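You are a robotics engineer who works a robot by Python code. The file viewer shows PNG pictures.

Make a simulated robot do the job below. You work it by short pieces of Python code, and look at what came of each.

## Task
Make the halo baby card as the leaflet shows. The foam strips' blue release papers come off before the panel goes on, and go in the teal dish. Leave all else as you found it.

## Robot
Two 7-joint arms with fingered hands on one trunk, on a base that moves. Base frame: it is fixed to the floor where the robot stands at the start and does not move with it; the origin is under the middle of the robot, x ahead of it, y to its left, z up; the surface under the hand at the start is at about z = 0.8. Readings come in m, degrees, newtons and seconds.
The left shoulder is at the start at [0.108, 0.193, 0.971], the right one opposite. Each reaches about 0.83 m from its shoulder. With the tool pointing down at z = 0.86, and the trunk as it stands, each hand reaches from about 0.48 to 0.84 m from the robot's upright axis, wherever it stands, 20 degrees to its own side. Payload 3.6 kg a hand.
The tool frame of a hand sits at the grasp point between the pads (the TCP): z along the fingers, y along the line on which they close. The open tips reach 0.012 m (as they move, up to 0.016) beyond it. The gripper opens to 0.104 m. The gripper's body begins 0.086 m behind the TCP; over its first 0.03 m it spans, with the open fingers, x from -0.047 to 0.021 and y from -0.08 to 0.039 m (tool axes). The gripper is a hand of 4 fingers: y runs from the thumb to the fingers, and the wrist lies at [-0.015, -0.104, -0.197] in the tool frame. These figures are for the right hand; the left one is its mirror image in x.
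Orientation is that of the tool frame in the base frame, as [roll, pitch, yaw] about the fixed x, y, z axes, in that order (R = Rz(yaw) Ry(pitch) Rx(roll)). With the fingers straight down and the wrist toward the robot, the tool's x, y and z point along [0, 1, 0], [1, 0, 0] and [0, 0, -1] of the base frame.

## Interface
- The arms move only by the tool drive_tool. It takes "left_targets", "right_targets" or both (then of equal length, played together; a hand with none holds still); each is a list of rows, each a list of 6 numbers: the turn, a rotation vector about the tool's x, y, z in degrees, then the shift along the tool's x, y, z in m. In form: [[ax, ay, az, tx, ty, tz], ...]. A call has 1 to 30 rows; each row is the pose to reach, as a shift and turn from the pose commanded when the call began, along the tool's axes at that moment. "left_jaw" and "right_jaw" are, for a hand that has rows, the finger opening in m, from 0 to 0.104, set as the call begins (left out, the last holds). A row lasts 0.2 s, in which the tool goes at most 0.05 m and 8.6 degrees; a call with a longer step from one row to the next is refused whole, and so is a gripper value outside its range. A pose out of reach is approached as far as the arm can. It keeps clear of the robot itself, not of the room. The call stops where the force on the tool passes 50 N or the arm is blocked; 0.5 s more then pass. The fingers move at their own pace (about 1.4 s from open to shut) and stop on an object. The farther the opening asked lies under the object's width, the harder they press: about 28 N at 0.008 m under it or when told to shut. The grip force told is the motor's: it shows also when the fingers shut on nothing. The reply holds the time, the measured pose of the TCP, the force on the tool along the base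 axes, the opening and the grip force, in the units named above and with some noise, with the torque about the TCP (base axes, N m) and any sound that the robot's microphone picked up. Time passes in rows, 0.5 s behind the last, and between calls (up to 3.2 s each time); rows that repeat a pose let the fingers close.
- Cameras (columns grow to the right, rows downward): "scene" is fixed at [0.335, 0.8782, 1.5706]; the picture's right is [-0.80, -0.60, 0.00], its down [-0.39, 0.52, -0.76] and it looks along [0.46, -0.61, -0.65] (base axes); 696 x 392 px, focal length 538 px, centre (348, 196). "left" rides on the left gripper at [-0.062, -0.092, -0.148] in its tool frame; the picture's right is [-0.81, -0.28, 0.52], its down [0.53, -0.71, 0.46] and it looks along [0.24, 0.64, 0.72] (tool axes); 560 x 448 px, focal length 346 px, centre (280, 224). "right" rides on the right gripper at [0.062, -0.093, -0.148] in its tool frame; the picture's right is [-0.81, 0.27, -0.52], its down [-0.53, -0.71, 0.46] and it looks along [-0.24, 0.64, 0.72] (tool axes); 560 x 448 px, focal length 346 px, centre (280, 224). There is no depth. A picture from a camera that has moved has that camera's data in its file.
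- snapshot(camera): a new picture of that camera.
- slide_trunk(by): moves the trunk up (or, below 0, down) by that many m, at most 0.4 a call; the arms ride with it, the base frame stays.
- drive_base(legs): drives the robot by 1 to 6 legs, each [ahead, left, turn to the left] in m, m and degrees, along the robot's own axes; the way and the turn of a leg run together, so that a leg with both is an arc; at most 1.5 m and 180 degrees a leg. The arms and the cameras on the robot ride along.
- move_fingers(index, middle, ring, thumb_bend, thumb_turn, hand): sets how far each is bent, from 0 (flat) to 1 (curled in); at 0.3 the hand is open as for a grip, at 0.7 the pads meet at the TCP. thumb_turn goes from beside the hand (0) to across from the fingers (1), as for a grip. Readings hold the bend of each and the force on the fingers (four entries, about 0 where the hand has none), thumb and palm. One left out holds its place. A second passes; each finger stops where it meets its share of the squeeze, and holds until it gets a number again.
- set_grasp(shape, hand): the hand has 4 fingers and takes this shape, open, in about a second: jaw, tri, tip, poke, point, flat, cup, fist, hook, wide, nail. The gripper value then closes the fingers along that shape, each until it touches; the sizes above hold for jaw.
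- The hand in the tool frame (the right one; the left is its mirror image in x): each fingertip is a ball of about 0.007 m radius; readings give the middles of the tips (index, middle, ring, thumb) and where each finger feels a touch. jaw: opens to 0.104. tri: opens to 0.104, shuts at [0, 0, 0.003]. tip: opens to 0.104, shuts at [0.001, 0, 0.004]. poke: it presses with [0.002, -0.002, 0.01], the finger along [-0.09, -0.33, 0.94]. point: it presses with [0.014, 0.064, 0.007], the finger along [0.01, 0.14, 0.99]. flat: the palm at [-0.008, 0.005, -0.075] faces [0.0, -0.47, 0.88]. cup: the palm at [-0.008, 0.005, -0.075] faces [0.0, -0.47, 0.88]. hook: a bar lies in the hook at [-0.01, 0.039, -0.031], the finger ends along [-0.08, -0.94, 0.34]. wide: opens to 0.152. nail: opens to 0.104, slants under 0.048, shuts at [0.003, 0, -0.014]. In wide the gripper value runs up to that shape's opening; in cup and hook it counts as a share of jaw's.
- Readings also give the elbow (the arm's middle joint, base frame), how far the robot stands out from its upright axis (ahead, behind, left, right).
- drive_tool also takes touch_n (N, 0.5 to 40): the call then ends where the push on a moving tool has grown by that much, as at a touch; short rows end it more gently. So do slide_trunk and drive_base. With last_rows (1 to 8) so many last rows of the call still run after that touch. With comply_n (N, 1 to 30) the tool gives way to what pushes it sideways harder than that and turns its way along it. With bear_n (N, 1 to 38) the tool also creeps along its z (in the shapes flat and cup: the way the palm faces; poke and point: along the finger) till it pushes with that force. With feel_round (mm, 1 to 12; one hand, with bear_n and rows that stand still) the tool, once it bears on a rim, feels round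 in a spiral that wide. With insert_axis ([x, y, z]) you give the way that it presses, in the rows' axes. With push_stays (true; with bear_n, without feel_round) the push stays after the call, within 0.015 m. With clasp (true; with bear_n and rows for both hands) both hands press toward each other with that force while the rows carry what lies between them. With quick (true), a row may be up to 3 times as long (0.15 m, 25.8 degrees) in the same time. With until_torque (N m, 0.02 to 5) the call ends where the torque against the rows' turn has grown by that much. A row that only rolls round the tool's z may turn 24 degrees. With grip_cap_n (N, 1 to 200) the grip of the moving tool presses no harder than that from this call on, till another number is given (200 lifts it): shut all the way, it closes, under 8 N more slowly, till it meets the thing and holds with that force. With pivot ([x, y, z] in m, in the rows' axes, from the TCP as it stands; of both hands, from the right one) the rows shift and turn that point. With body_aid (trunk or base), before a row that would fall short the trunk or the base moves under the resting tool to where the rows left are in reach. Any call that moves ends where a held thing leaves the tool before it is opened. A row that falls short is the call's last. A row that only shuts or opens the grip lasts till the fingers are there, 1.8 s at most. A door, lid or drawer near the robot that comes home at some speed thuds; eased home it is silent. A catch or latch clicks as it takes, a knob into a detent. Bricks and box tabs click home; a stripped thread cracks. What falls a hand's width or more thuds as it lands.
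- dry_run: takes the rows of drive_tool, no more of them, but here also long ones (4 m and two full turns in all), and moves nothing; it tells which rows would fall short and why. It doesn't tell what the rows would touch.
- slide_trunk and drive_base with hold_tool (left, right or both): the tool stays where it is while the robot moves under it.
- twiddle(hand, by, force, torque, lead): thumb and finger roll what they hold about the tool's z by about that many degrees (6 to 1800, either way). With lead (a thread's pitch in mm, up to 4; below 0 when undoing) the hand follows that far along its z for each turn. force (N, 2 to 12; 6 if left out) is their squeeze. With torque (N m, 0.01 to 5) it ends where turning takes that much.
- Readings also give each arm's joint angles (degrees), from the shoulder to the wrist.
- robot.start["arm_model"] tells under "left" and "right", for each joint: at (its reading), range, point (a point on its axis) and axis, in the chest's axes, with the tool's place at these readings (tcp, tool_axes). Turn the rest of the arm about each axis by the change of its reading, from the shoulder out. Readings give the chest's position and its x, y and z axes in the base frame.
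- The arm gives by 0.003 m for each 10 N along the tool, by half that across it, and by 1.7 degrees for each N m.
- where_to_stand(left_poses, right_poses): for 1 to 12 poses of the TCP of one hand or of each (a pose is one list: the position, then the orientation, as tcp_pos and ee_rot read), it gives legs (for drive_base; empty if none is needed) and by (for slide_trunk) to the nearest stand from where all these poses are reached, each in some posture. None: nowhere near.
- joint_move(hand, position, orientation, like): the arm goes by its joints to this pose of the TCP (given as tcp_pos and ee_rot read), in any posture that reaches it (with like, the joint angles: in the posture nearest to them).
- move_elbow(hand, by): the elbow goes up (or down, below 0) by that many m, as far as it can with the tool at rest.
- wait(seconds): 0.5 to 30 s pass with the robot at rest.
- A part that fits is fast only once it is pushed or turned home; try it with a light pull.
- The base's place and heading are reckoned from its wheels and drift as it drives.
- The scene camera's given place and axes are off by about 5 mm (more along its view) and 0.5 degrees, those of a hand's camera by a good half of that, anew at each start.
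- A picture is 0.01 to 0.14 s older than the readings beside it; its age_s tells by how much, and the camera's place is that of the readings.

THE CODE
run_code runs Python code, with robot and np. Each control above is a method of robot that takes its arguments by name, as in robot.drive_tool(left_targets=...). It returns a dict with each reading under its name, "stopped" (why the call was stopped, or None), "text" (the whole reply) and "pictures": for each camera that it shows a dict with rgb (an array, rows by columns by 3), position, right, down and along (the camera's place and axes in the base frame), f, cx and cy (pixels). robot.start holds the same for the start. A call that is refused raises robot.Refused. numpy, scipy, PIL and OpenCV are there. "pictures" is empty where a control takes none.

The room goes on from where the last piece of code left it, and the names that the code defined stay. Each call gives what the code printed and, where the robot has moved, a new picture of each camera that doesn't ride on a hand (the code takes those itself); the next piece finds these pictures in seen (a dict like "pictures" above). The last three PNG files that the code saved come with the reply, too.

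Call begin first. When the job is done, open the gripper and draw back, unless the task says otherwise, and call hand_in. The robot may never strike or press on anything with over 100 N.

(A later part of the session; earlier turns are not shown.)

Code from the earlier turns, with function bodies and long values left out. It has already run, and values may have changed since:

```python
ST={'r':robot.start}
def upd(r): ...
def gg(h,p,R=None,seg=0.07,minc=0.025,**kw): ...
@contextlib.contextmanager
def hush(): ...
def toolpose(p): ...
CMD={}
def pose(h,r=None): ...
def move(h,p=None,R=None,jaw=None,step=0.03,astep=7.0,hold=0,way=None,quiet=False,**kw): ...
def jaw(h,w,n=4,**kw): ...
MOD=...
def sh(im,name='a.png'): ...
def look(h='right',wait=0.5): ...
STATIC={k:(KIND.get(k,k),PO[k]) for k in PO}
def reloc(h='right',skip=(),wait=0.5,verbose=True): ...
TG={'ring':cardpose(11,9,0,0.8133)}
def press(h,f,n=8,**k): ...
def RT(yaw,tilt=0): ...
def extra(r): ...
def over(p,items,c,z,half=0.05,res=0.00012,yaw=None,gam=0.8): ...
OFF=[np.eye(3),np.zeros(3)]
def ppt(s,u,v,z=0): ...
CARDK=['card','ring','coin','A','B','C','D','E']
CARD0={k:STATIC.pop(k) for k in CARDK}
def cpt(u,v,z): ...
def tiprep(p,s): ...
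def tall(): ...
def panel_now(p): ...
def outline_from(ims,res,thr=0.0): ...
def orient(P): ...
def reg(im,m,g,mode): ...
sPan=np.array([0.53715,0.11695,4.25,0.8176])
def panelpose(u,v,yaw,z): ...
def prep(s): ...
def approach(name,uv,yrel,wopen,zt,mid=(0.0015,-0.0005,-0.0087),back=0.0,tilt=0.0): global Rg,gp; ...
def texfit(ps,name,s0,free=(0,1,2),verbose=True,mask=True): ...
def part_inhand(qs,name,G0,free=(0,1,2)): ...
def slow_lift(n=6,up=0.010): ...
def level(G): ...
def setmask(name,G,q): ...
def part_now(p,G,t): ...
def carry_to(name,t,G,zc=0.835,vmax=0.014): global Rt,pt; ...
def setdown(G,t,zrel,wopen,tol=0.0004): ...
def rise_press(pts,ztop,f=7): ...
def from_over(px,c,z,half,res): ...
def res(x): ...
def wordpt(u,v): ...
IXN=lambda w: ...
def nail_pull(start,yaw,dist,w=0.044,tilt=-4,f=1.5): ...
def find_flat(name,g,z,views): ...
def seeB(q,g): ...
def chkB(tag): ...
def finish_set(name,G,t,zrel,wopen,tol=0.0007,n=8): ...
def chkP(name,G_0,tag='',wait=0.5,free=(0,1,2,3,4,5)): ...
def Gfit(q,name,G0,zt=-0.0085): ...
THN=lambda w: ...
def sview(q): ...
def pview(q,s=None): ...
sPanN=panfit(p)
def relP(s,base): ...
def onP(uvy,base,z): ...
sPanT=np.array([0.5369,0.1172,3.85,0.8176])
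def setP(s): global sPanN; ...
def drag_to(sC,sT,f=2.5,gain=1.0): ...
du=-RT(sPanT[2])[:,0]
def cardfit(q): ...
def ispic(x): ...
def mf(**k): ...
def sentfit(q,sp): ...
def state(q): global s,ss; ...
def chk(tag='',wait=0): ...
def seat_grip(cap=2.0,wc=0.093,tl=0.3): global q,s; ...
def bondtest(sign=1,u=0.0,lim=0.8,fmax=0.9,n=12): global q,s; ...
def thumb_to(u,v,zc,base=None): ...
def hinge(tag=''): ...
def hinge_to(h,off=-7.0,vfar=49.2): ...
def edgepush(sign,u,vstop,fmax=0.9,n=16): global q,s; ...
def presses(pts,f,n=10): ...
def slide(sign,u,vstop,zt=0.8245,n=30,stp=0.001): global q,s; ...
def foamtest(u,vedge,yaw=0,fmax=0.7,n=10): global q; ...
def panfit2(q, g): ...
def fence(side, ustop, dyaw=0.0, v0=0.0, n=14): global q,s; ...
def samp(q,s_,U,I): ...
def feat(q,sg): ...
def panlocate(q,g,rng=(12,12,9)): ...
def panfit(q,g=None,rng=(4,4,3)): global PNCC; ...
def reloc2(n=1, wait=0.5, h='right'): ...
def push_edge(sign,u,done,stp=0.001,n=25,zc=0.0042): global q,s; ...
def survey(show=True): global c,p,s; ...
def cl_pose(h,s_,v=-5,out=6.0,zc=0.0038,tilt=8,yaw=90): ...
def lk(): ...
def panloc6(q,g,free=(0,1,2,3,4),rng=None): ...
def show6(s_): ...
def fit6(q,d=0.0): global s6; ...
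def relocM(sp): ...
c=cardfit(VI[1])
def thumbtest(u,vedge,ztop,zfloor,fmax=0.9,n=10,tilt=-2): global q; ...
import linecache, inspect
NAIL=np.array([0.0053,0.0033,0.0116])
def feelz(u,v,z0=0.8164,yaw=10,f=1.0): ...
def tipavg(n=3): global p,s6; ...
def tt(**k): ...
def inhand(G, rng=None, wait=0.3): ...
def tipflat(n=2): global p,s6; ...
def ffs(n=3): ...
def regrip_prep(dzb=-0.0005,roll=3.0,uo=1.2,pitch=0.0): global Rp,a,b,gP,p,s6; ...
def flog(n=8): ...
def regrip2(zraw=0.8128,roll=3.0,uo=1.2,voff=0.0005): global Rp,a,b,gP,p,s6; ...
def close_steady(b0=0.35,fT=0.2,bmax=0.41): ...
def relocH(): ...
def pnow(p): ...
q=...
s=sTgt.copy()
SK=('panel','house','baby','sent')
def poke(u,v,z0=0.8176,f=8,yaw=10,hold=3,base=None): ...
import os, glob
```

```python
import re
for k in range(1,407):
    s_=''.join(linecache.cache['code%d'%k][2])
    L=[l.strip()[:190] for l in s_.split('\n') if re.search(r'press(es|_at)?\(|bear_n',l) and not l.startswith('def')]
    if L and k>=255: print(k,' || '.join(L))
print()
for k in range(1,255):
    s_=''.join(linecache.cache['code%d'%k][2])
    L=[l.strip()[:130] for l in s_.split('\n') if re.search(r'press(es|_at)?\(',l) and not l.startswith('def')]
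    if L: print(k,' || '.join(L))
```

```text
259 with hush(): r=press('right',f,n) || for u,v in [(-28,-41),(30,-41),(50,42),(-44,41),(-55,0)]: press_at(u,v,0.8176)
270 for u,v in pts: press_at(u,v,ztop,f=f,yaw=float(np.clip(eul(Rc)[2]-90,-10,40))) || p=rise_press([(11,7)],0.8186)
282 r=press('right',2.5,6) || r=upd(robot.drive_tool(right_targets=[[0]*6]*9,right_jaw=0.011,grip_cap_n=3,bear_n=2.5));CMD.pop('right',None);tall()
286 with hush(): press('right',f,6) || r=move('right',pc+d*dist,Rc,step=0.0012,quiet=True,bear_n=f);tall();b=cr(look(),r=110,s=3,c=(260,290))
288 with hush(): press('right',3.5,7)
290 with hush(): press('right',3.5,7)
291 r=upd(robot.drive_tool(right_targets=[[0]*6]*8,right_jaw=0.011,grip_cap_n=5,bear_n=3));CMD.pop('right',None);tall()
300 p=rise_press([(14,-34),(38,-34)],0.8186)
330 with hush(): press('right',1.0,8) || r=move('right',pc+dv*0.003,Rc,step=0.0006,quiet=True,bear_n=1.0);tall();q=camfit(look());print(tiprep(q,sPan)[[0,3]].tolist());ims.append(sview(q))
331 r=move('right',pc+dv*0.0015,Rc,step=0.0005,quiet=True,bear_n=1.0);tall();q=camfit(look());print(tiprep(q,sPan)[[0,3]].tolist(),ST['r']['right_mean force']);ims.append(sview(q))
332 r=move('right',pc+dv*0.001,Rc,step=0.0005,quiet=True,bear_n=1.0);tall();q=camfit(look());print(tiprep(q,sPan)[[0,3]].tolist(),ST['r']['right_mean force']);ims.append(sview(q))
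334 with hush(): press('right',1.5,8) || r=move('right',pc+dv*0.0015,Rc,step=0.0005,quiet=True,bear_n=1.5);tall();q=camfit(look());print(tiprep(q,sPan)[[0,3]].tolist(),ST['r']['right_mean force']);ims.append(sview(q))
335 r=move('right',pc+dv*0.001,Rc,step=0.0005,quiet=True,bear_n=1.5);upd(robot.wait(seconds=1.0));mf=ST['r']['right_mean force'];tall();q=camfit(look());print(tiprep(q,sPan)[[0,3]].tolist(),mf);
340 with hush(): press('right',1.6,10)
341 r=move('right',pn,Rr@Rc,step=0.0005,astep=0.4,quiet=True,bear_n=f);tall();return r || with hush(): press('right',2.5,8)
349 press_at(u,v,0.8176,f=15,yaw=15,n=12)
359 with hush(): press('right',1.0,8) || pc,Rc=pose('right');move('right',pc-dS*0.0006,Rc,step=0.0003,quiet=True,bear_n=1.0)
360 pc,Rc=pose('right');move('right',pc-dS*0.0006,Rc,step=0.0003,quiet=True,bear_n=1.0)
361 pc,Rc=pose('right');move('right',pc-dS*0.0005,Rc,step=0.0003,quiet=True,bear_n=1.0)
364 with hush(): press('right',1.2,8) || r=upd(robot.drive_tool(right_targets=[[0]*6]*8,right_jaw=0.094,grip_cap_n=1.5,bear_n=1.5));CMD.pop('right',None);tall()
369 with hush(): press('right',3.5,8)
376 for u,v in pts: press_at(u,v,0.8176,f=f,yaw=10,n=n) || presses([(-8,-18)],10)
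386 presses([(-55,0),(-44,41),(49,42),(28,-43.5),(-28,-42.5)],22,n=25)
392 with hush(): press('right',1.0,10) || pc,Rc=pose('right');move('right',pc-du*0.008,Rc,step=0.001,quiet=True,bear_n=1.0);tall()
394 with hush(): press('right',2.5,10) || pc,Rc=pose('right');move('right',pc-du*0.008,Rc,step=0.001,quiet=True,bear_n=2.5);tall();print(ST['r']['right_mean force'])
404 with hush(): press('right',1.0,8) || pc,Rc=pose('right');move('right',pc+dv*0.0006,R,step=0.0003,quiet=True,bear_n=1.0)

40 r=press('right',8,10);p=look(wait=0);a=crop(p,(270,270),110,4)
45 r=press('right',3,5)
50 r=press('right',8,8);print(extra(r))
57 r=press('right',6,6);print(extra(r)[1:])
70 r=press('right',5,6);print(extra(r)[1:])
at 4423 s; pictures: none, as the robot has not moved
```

```python
base0=CARD0['card'][1]
for k in CARDK: print(k,CARD0[k][0],relP(np.array(CARD0[k][1])[:4],np.array(base0)[:4]).round(2))
print({k:relP(np.array(TG[k])[:4],np.array(base0)[:4]).round(1).tolist() for k in TG})
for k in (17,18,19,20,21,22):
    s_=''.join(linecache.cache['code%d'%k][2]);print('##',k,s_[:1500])
```

```text
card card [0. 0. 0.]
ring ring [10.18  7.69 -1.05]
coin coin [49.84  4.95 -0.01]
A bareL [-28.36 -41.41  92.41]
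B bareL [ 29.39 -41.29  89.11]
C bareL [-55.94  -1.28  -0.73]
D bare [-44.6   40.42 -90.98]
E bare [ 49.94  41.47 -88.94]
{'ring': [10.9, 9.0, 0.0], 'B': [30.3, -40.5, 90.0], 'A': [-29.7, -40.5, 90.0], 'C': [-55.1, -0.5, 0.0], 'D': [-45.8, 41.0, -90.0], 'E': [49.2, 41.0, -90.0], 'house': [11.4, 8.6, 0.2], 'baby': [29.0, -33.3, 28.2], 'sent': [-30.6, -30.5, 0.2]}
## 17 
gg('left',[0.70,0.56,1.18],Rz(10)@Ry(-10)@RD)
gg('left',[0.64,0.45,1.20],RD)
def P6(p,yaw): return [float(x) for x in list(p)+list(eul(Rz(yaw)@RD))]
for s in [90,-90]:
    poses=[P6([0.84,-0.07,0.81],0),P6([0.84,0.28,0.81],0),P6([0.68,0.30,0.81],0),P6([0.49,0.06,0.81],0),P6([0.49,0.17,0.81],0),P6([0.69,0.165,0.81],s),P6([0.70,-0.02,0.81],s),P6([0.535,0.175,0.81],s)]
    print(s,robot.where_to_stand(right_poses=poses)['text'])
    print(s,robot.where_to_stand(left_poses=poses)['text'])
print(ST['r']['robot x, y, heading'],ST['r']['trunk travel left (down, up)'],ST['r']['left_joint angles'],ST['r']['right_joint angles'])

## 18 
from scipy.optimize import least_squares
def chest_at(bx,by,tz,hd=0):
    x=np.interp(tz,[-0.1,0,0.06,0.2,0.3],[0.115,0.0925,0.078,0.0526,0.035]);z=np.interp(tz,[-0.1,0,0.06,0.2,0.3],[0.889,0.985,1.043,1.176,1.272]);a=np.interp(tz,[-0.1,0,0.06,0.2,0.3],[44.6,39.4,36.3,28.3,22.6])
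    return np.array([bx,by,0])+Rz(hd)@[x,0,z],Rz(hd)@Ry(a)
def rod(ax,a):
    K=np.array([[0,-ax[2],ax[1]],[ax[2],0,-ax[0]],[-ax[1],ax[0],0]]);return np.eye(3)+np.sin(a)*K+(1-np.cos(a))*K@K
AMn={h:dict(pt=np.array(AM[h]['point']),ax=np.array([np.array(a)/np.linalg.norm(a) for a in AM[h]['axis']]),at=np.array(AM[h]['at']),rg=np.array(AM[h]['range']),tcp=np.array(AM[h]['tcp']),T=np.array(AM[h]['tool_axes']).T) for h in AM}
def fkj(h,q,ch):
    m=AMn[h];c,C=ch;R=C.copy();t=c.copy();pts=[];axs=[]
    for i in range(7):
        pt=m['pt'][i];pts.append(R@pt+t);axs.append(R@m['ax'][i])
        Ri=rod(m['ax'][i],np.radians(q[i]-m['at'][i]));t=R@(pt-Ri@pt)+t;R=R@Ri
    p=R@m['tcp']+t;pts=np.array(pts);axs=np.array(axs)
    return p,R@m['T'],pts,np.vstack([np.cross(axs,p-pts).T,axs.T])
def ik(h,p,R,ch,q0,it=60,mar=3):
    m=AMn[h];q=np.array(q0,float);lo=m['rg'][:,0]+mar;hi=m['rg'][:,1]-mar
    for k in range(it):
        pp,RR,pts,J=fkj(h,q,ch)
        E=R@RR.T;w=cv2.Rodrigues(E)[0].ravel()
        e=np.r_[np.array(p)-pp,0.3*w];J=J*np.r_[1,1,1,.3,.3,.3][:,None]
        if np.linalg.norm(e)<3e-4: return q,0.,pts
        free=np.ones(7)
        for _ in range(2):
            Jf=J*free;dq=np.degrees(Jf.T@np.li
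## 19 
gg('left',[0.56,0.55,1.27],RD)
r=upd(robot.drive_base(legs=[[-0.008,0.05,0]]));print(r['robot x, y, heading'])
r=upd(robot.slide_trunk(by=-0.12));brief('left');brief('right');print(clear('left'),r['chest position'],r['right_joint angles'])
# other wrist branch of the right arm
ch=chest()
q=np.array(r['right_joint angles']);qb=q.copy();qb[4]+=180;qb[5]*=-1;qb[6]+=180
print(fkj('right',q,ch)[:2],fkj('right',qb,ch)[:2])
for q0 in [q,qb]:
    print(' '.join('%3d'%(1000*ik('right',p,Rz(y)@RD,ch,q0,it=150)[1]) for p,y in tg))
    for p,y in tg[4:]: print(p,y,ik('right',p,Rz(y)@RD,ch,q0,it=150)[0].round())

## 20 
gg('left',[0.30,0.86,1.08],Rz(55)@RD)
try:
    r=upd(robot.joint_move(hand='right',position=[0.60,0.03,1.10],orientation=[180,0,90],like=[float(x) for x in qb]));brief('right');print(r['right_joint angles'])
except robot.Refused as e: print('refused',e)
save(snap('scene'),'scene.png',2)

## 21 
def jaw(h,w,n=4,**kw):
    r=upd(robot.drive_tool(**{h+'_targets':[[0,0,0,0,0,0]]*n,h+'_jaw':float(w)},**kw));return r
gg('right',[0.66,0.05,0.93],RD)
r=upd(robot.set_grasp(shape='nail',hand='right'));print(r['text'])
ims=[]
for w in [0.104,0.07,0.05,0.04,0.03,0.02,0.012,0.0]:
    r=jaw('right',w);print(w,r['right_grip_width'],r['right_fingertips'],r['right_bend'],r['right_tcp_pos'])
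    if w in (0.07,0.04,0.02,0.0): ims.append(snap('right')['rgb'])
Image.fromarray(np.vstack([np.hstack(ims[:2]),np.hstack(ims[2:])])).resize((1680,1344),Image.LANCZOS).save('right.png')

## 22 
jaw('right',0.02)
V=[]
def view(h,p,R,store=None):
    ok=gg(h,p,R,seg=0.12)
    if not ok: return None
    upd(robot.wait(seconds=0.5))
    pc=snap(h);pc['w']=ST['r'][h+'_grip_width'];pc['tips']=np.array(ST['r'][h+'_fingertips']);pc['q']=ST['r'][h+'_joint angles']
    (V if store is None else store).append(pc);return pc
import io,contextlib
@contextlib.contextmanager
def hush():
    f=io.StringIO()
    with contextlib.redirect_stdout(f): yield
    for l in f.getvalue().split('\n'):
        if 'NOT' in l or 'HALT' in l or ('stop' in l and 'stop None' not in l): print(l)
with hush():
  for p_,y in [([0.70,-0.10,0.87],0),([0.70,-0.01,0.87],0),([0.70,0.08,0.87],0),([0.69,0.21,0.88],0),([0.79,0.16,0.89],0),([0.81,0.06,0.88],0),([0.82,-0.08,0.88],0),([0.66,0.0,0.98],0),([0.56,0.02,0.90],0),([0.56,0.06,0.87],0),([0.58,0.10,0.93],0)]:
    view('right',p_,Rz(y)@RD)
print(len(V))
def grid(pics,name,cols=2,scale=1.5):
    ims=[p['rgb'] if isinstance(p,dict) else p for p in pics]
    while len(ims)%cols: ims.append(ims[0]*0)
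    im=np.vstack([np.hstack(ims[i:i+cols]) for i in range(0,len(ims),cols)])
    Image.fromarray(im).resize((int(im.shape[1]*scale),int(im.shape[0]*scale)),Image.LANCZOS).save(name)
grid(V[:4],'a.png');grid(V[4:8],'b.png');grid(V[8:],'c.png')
at 4423 s; pictures: none, as the robot has not moved
```

```python
survey(False);cR=relP(c,sPanT)
push_edge(1,38,lambda e:e[2]-cR[2]>1.25 or e[1]-cR[1]>1.2,stp=0.0007)
survey(False)
```

```text
panel [-0.41 -0.44  0.53] ncc 0.99 card [0.01 0.79 0.48] panel/card [-0.44 -1.23  0.05]
panel [-0.6  -0.17  0.62] ncc 0.96 0.1 0.1 [36.8, -59.3, 4.3]
panel [-0.49 -0.33  0.64] ncc 0.96 0.1 0.0 [36.5, -58.1, 3.6]
panel [-0.55 -0.18  0.73] ncc 0.96 0.0 0.0 [36.0, -57.2, 3.6]
panel [-0.69 -0.35  0.63] ncc 0.96 0.0 0.0 [36.9, -57.1, 5.4]
panel [-1.14  0.05  1.21] ncc 0.96 0.0 0.1 [36.3, -56.9, 4.5]
panel [-1.19  0.2   1.35] ncc 0.96 0.1 0.1 [36.1, -56.9, 4.1]
panel [-1.7   1.22  2.49] ncc 0.96 0.0 0.1 [36.1, -57.2, 3.9]
panel [-1.48  1.08  2.45] ncc 0.99 card [0.22 0.97 0.46] panel/card [-1.7   0.13  1.98]
at 4458 s; pictures: scene
```

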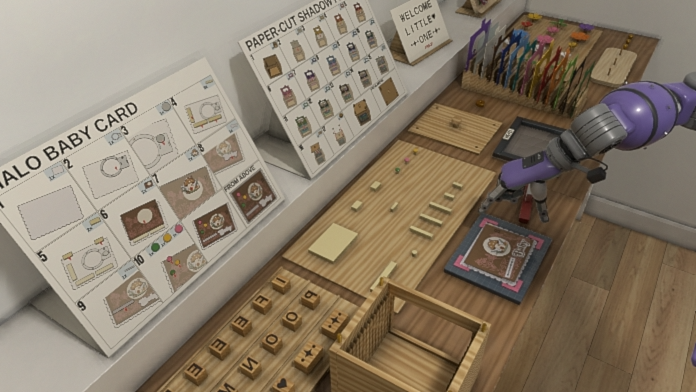

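```python
def push_side(side,v,done,stp=0.0007,n=20,zc=0.0042,fmax=0.9):
    # side=+1: stand right of the panel and push left
    global s,q
    tip=np.array(ST['r']['right_fingertips'][3]);R=RT(sPanT[2],3.3)
    P=ppt(s,side*(63+10.5),v);g=np.array([P[0],P[1],0.8176+zc])-R@tip
    with hush(): assert gg('right',g+[0,0,0.014],R,seg=0.1)
    reloc2();move('right',g+[0,0,0.006],R,step=0.003,quiet=True);reloc2()
    for dz in (0.004,0.002,0.001,0):
        r=move('right',g+[0,0,dz],R,quiet=True)
        if max(r['right_finger forces'])>0.5: print('touch',dz);g[2]+=dz+0.0005;break
    for k in range(n):
        q=reloc2();s=panfit(q,s);setP(s);e=relP(s,sPanT);f=ST['r']['right_finger forces'];print('panel',e.round(2),'ncc %.2f'%PNCC,f[0],f[4],tiprep(q,s)[3].tolist())
        if done(e) or max(f)>fmax: break
        pc,Rc=pose('right');move('right',np.r_[(pc-side*du*stp)[:2],g[2]],R,step=0.0004,quiet=True)
    pc,Rc=pose('right');move('right',pc+side*du*0.0015+[0,0,0.001],Rc,step=0.001,quiet=True);move('right',pc+side*du*0.0015+[0,0,0.014],Rc,step=0.003,quiet=True)
push_side(-1,-4,lambda e:e[0]>-0.9)
survey(False)
```

```text
panel [-2.43  0.73  1.57] ncc 0.94 0.0 0.0 [-73.2, -5.7, 4.9]
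panel [-2.76  0.94  1.05] ncc 0.93 0.1 0.1 [-71.5, -6.7, 4.6]
panel [-2.64  0.89  1.3 ] ncc 0.92 0.0 0.0 [-70.8, -5.0, 3.7]
panel [-2.79  1.04  1.  ] ncc 0.92 0.1 0.0 [-70.1, -6.2, 3.6]
panel [-2.9   0.94  0.91] ncc 0.91 0.1 0.1 [-69.6, -5.6, 4.1]
panel [-2.5   1.03  1.19] ncc 0.91 0.1 0.0 [-69.8, -6.0, 5.0]
panel [-0.58  0.86  1.37] ncc 0.90 0.0 0.0 [-69.7, -5.9, 3.6]
panel [0.61 1.15 2.8 ] ncc 0.99 card [-0.01  1.1   0.43] panel/card [0.62 0.04 2.37]
at 4490 s; pictures: scene
```

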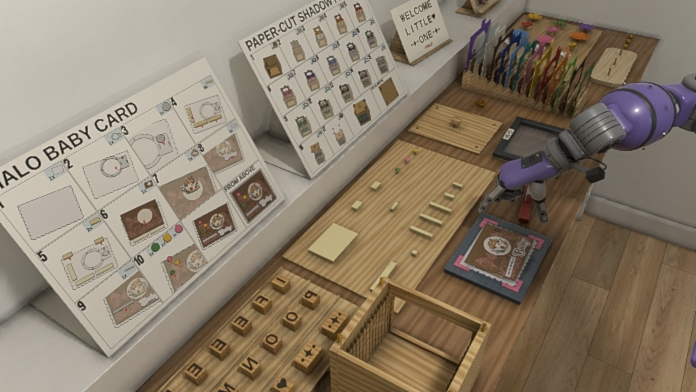

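```python
r=upd(robot.set_grasp(shape='poke',hand='right'));upd(robot.wait(seconds=1.5))
poke(-28,-41,f=7);poke(8,-42,f=7)
pc,Rc=pose('right');move('right',np.r_[pc[:2],0.86],Rc,step=0.008,quiet=True)
r=upd(robot.set_grasp(shape='tip',hand='right'))
presses([(-14,-10)],18,n=15)
survey(False);cR=relP(c,sPanT);e0=relP(s,sPanT)
push_edge(1,-38,lambda e:e[2]<e0[2]-0.5,stp=0.0006)
survey(False)
```

```text
(-28, -41) dz -3.5 [6.7, 5.1, 6.6] [-0.22, -0.94, 5.59] [[0.0055, 0.0029, 0.0114], None, None, None] []
(8, -42) dz -3.0 [6.0, 7.2, 7.0] [-0.07, -0.81, 7.12] [[0.0048, 0.0034, 0.0113], None, None, None] []
(-14, -10) z 0.8295 F [-2.6, -1.5, 18.4] [-2.27, -1.29, 16.51] None []
panel [0.4  1.54 2.53] ncc 0.99 card [-0.07  1.15  0.32] panel/card [0.47 0.39 2.22]
panel [0.34 1.36 2.6 ] ncc 0.92 0.1 0.0 [-37.5, -58.3, 4.5]
panel [0.31 1.31 2.61] ncc 0.92 0.0 0.0 [-37.5, -58.5, 4.5]
panel [0.18 1.35 2.67] ncc 0.93 0.1 0.0 [-37.3, -56.8, 3.5]
panel [0.11 1.33 2.67] ncc 0.93 0.0 0.0 [-37.3, -56.8, 3.3]
panel [-0.    1.32  2.65] ncc 0.92 0.0 0.0 [-38.1, -55.9, 4.3]
panel [0.13 1.76 2.27] ncc 0.92 0.0 0.0 [-37.5, -55.3, 4.5]
panel [0.24 1.81 2.23] ncc 0.92 0.1 0.1 [-37.6, -55.4, 4.6]
panel [0.45 2.41 1.98] ncc 0.93 0.1 0.0 [-36.8, -55.7, 3.6]
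panel [0.74 2.55 1.88] ncc 0.99 card [-0.01  1.15  0.27] panel/card [0.76 1.4  1.61]
at 4570 s; pictures: scene
```

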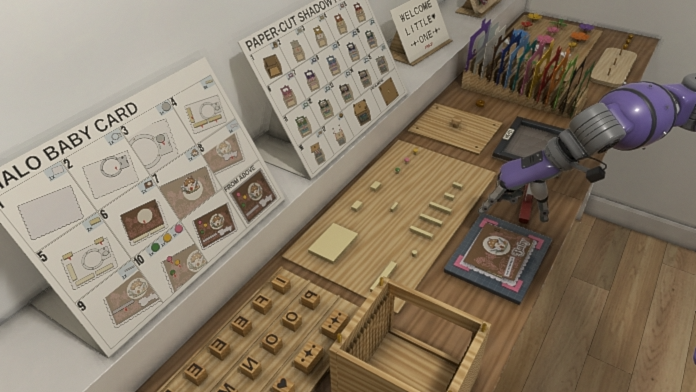

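```python
cR=relP(c,sPanT)
push_edge(-1,40,lambda e:e[2]-cR[2]<0.55 or e[1]-cR[1]<-0.3,stp=0.0006)
survey(False)
```

```text
panel [0.68 2.48 2.06] ncc 0.97 0.0 0.0 [40.4, 58.7, 4.5]
panel [0.62 2.45 1.98] ncc 0.97 0.0 0.0 [39.4, 57.8, 4.1]
panel [0.69 2.43 2.  ] ncc 0.97 0.0 0.0 [40.0, 57.0, 3.9]
panel [0.68 2.42 2.01] ncc 0.97 0.0 0.0 [40.0, 57.0, 4.0]
panel [0.66 2.46 2.01] ncc 0.97 0.0 0.0 [39.6, 55.6, 4.0]
panel [0.72 2.4  1.87] ncc 0.97 0.0 0.0 [39.1, 55.8, 4.4]
panel [0.73 2.49 2.02] ncc 0.97 0.0 0.0 [39.6, 54.9, 4.5]
panel [0.71 2.56 2.05] ncc 0.97 0.1 0.0 [38.6, 54.3, 4.6]
panel [0.66 2.31 1.8 ] ncc 0.97 0.1 0.1 [39.6, 53.8, 4.4]
panel [0.53 1.96 1.35] ncc 0.97 0.0 0.0 [39.8, 53.7, 4.5]
panel [-0.04  1.03  0.54] ncc 0.97 0.1 0.0 [38.5, 54.2, 4.0]
panel [-0.16  1.04  0.4 ] ncc 0.99 card [-0.15  1.12  0.33] panel/card [-0.01 -0.08  0.07]
at 4611 s; pictures: scene
```

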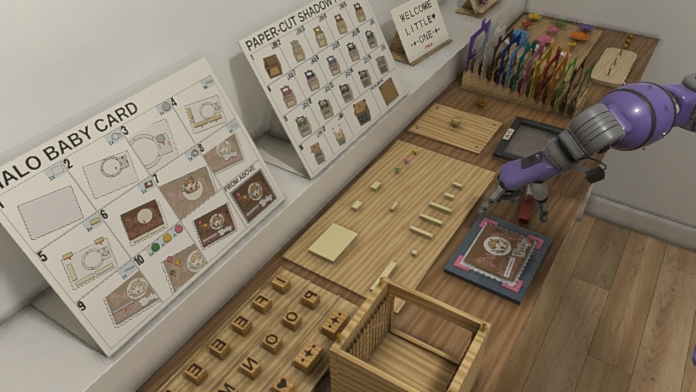

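```python
pc,Rc=pose('right');move('right',np.r_[pc[:2],0.86],Rc,step=0.008,quiet=True)
jaw('right',0.0,n=10,grip_cap_n=12);reloc(skip=SK,verbose=False)
R=RT(10);pt=cpt(-20,-8,0.8176+0.0128)-R@np.array([0.001,0,0])
with hush(): assert gg('right',pt+[0,0,0.010],R,seg=0.1)
move('right',pt+[0,0,0.0012],R,step=0.004,quiet=True)
for f in (8,20,30):
    with hush(): r=press('right',f,10)
    print(f,r['right_tcp_pos'],r['right_mean force'],r['right_finger forces'],r['stopped'],extra(r)[1:])
for k in range(3):
    with hush(): r=press('right',30,30)
    print(r['right_tcp_pos'],r['right_mean force'],r['right_finger forces'],r['stopped'],extra(r)[1:])
pc,Rc=pose('right');move('right',np.r_[pc[:2],pt[2]+0.012],R,step=0.002,quiet=True)
pc,Rc=pose('right');move('right',np.r_[pc[:2],0.86],Rc,step=0.008,quiet=True);jaw('right',0.104,n=10,grip_cap_n=200)
survey()
```

```text
8 [0.5267, 0.1412, 0.8281] [-0.85, 1.91, 7.35] [0.1, 0.0, 0.0, 0.0, 0.0, 0.0] None []
20 [0.527, 0.1413, 0.8278] [-2.05, 0.71, 18.99] [0.1, 0.0, 0.0, 0.0, 0.0, 0.0] None []
30 [0.5272, 0.1415, 0.8276] [-3.48, -0.78, 28.91] [0.0, 0.1, 0.0, 0.1, 33.3, 0.0] None []
[0.5272, 0.1414, 0.8292] [-3.32, -0.62, 30.0] [0.0, 0.0, 0.0, 0.0, 31.5, 0.1] None []
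[0.5273, 0.1413, 0.8292] [-2.22, 0.28, 30.2] [0.0, 0.0, 0.0, 0.0, 30.9, 0.0] None []
[0.5275, 0.1413, 0.8292] [-1.81, 0.31, 30.04] [0.0, 0.0, 0.0, 0.1, 30.5, 0.1] None []
panel [ 0.3  -1.35  0.46] ncc 0.99 card [-0.03 -2.27  0.42] panel/card [0.33 0.92 0.03]
at 4661 s; pictures: scene, a.png
```

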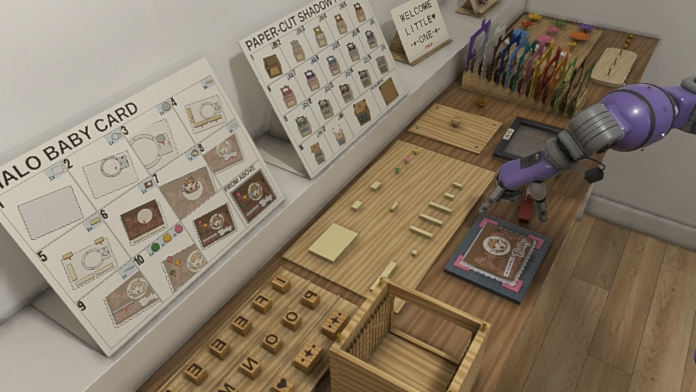

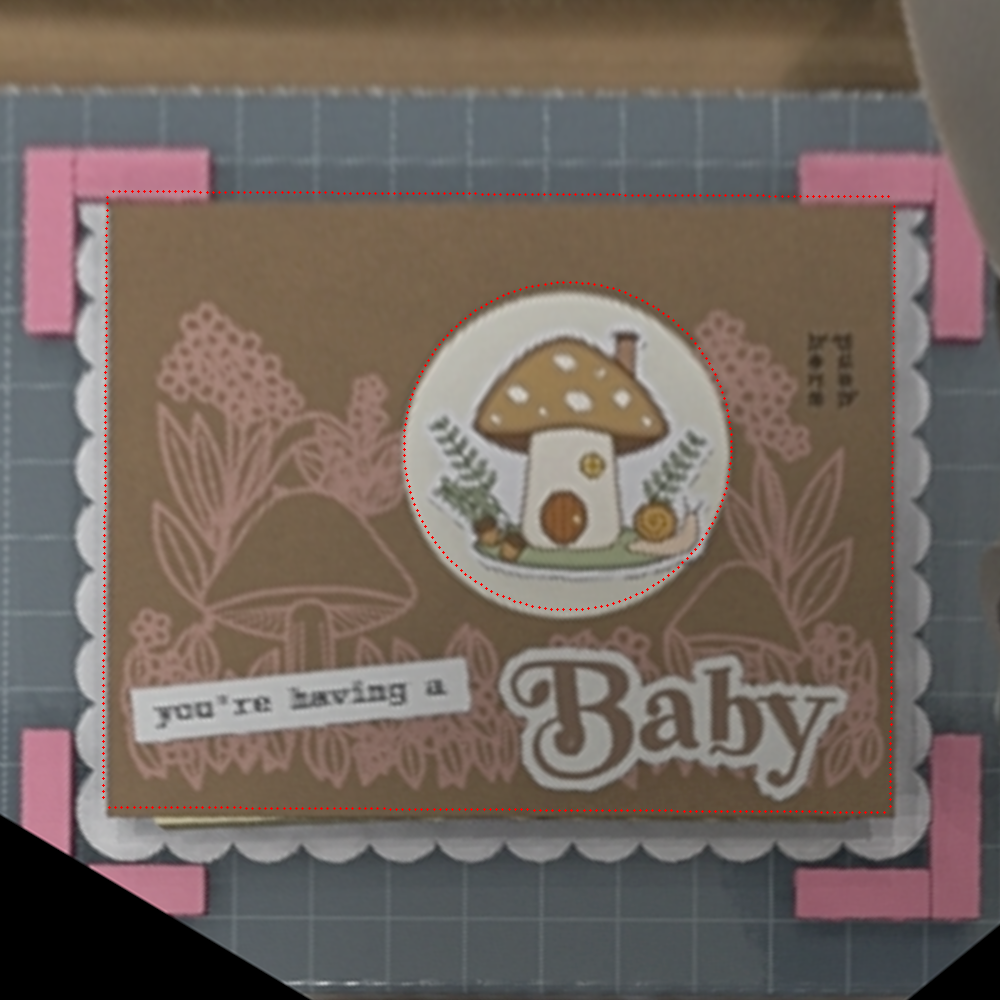

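```python
print(ST['r']['robot x, y, heading'],OFF)
q0=look();print(toolpose(q0)[0])
print(STATIC.keys())
sh(over(q0,[STATIC[k] for k in ('pinkc','bedge','card','peg')],[0.62,0.10],0.8085,half=0.16,res=0.00032),'a.png')
```

```text
[0.0688, 0.1994, 0.6] [array([[ 0.9999,  0.0108,  0.    ],
       [-0.0108,  0.9999,  0.    ],
       [ 0.    ,  0.    ,  1.    ]]), array([-0.0011,  0.0022,  0.    ])]
[0.5445 0.0641 0.8692]
dict_keys(['green', 'pink', 'yellow', 'pinkc', 'peg', 'bedge', 'card', 'ring', 'panel', 'house', 'baby', 'sent'])
at 4664 s; pictures: scene, a.png
```

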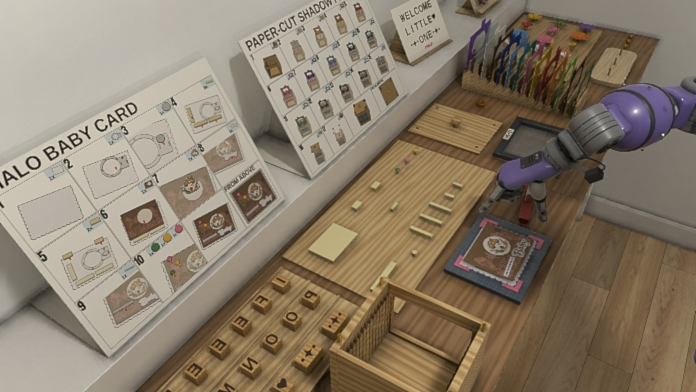

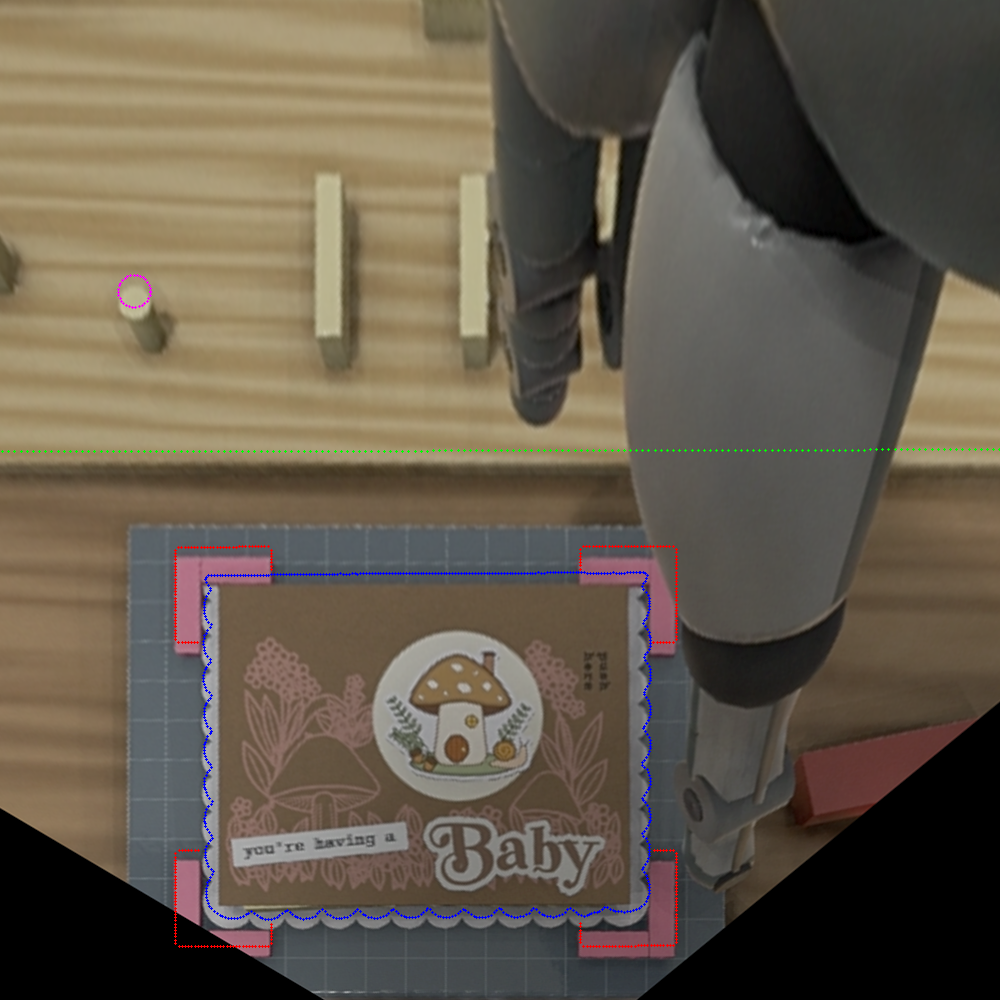

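```python
OFF[1]=OFF[1]+np.array([0.0034,0.0002,0]);CMD.clear()
for k in range(2): p=reloc(skip=SK)
survey()
```

```text
camfit n 1052 d [-0.54 -1.73  1.36 -0.39 -0.58  0.05] sd [0.19 0.23 0.19] tool [0.5477 0.0638 0.8694] cmd [0.5491 0.064  0.8695]
camfit n 1054 d [-0.59 -1.61  1.36 -0.35 -0.56  0.06] sd [0.19 0.23 0.19] tool [0.5478 0.0638 0.8694] cmd [0.5477 0.0638 0.8694]
panel [0.19 2.18 0.54] ncc 0.99 card [-0.08  1.21  0.47] panel/card [0.28 0.97 0.07]
at 4670 s; pictures: scene, a.png
```

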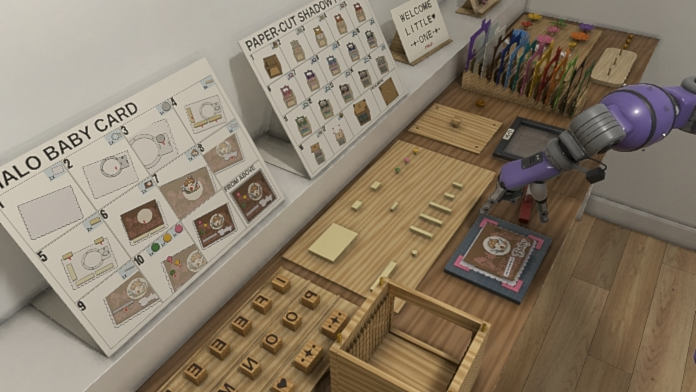

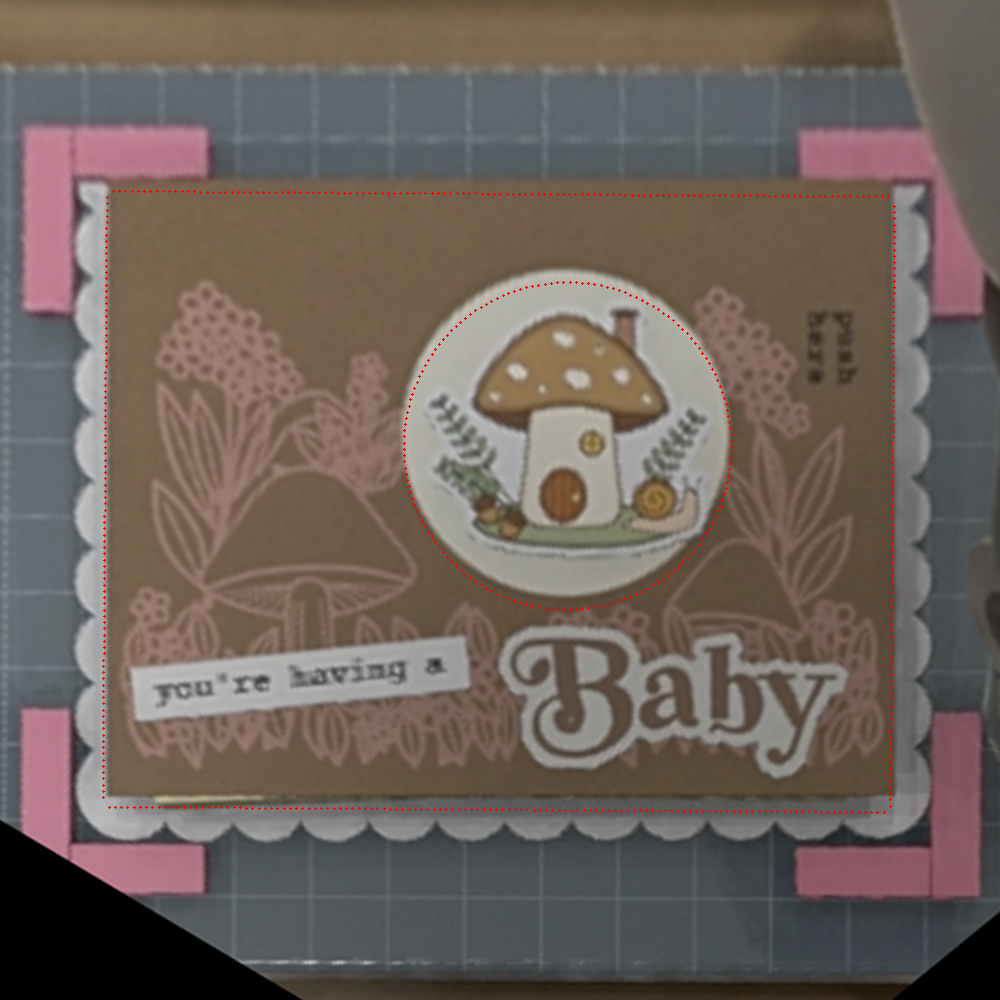

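```python
cR=relP(c,sPanT)
push_edge(-1,0,lambda e:e[1]-cR[1]<0.35,stp=0.0005)
survey(False)
```

```text
panel [0.2  1.96 0.53] ncc 0.95 0.0 0.1 [-1.0, 58.6, 4.1]
panel [0.2 2.  0.6] ncc 0.95 0.0 0.0 [-0.2, 58.4, 4.5]
panel [0.2  2.02 0.61] ncc 0.95 0.1 0.0 [-0.1, 58.4, 4.5]
panel [0.28 1.96 0.55] ncc 0.95 0.0 0.0 [-0.0, 57.4, 4.1]
panel [0.19 1.87 0.5 ] ncc 0.95 0.0 0.0 [-0.9, 57.0, 3.7]
panel [0.22 1.86 0.44] ncc 0.95 0.0 0.0 [-0.5, 56.2, 4.1]
panel [0.18 1.98 0.53] ncc 0.95 0.1 0.0 [-0.4, 56.1, 3.8]
panel [0.21 1.93 0.5 ] ncc 0.95 0.0 0.0 [-0.4, 56.1, 4.8]
panel [0.2  1.32 0.28] ncc 0.95 0.0 0.0 [-0.1, 55.1, 3.8]
panel [0.21 1.53 0.28] ncc 0.99 card [-0.02  1.2   0.45] panel/card [ 0.23  0.33 -0.17]
at 4706 s; pictures: scene
```

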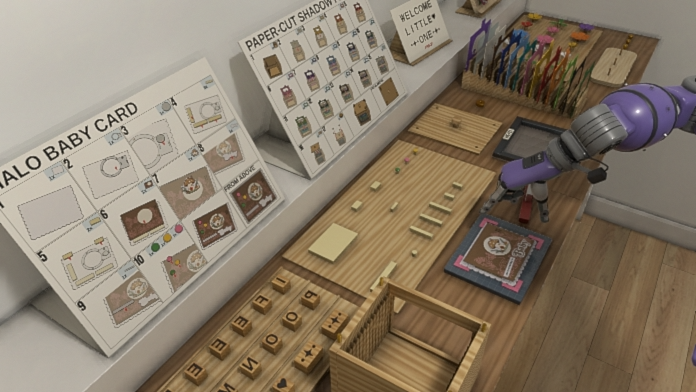

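```python
r=upd(robot.set_grasp(shape='poke',hand='right'));upd(robot.wait(seconds=1.5))
poke(-31.5,-30.2,z0=0.8186,f=6)
pc,Rc=pose('right');move('right',np.r_[pc[:2],0.86],Rc,step=0.008,quiet=True)
survey(False)
print(STATIC['green'],STATIC['pink'],STATIC['yellow'],np.ptp(MOD['dot'][:,:2],axis=0))
```

```text
(-31.5, -30.2) dz -3.0 [6.2, 4.9, 2.5] [1.37, 0.12, 4.26] [[0.0067, -0.002, 0.0087], None, None, None] []
panel [ 0.52  4.77 -1.56] ncc 0.98 card [-0.01  1.23  0.48] panel/card [ 0.56  3.53 -2.04]
('dot', array([0.8406, 0.0138, 4.    , 0.817 ])) ('dot', array([ 0.8438, -0.0311,  4.    ,  0.8177])) ('dot', array([ 0.8469, -0.0758,  4.    ,  0.8177])) [11.9981 11.9787]
at 4724 s; pictures: scene
```

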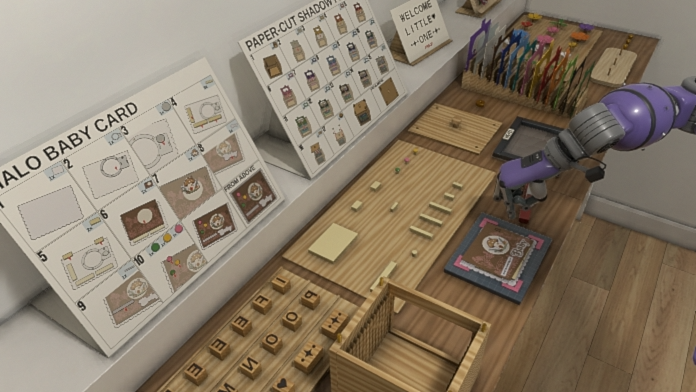

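```python
sh(over(p,[('panel',s)]+[STATIC[k] for k in ('house','baby','sent')],sPan,0.8186,half=0.08,res=0.00016,yaw=sPan[2]),'a.png')
r=upd(robot.set_grasp(shape='tip',hand='right'));jaw('right',0.104,n=8,grip_cap_n=200)
cR=relP(c,sPanT)
push_edge(-1,-38,lambda e:e[2]-cR[2]>-0.3 or e[1]-cR[1]<0.4,stp=0.0007)
survey(False)
```

```text
panel [ 0.22  4.63 -1.41] ncc 0.87 0.0 0.1 [-38.5, 58.6, 4.5]
panel [ 0.03  4.64 -1.38] ncc 0.87 0.1 0.1 [-38.7, 57.1, 5.3]
panel [ 0.21  4.65 -1.44] ncc 0.87 0.0 0.0 [-38.4, 56.2, 3.0]
panel [ 0.16  4.67 -1.44] ncc 0.87 0.1 0.0 [-38.9, 55.9, 4.6]
panel [ 0.17  4.61 -1.44] ncc 0.86 0.0 0.0 [-38.1, 55.5, 4.0]
panel [ 0.15  4.71 -1.4 ] ncc 0.87 0.0 0.1 [-38.2, 54.7, 4.2]
panel [ 0.48  4.4  -1.02] ncc 0.86 0.0 0.1 [-38.4, 53.9, 4.3]
panel [ 0.43  4.33 -1.07] ncc 0.87 0.1 0.0 [-37.5, 53.5, 4.4]
panel [ 0.42  4.32 -1.08] ncc 0.87 0.0 0.0 [-37.5, 53.5, 4.4]
panel [1.12 2.64 0.47] ncc 0.83 0.0 0.1 [-37.5, 54.5, 3.7]
panel [1.48 2.68 0.44] ncc 0.99 card [-0.01  1.17  0.44] panel/card [ 1.5  1.5 -0. ]
at 4748 s; pictures: scene, a.png
```

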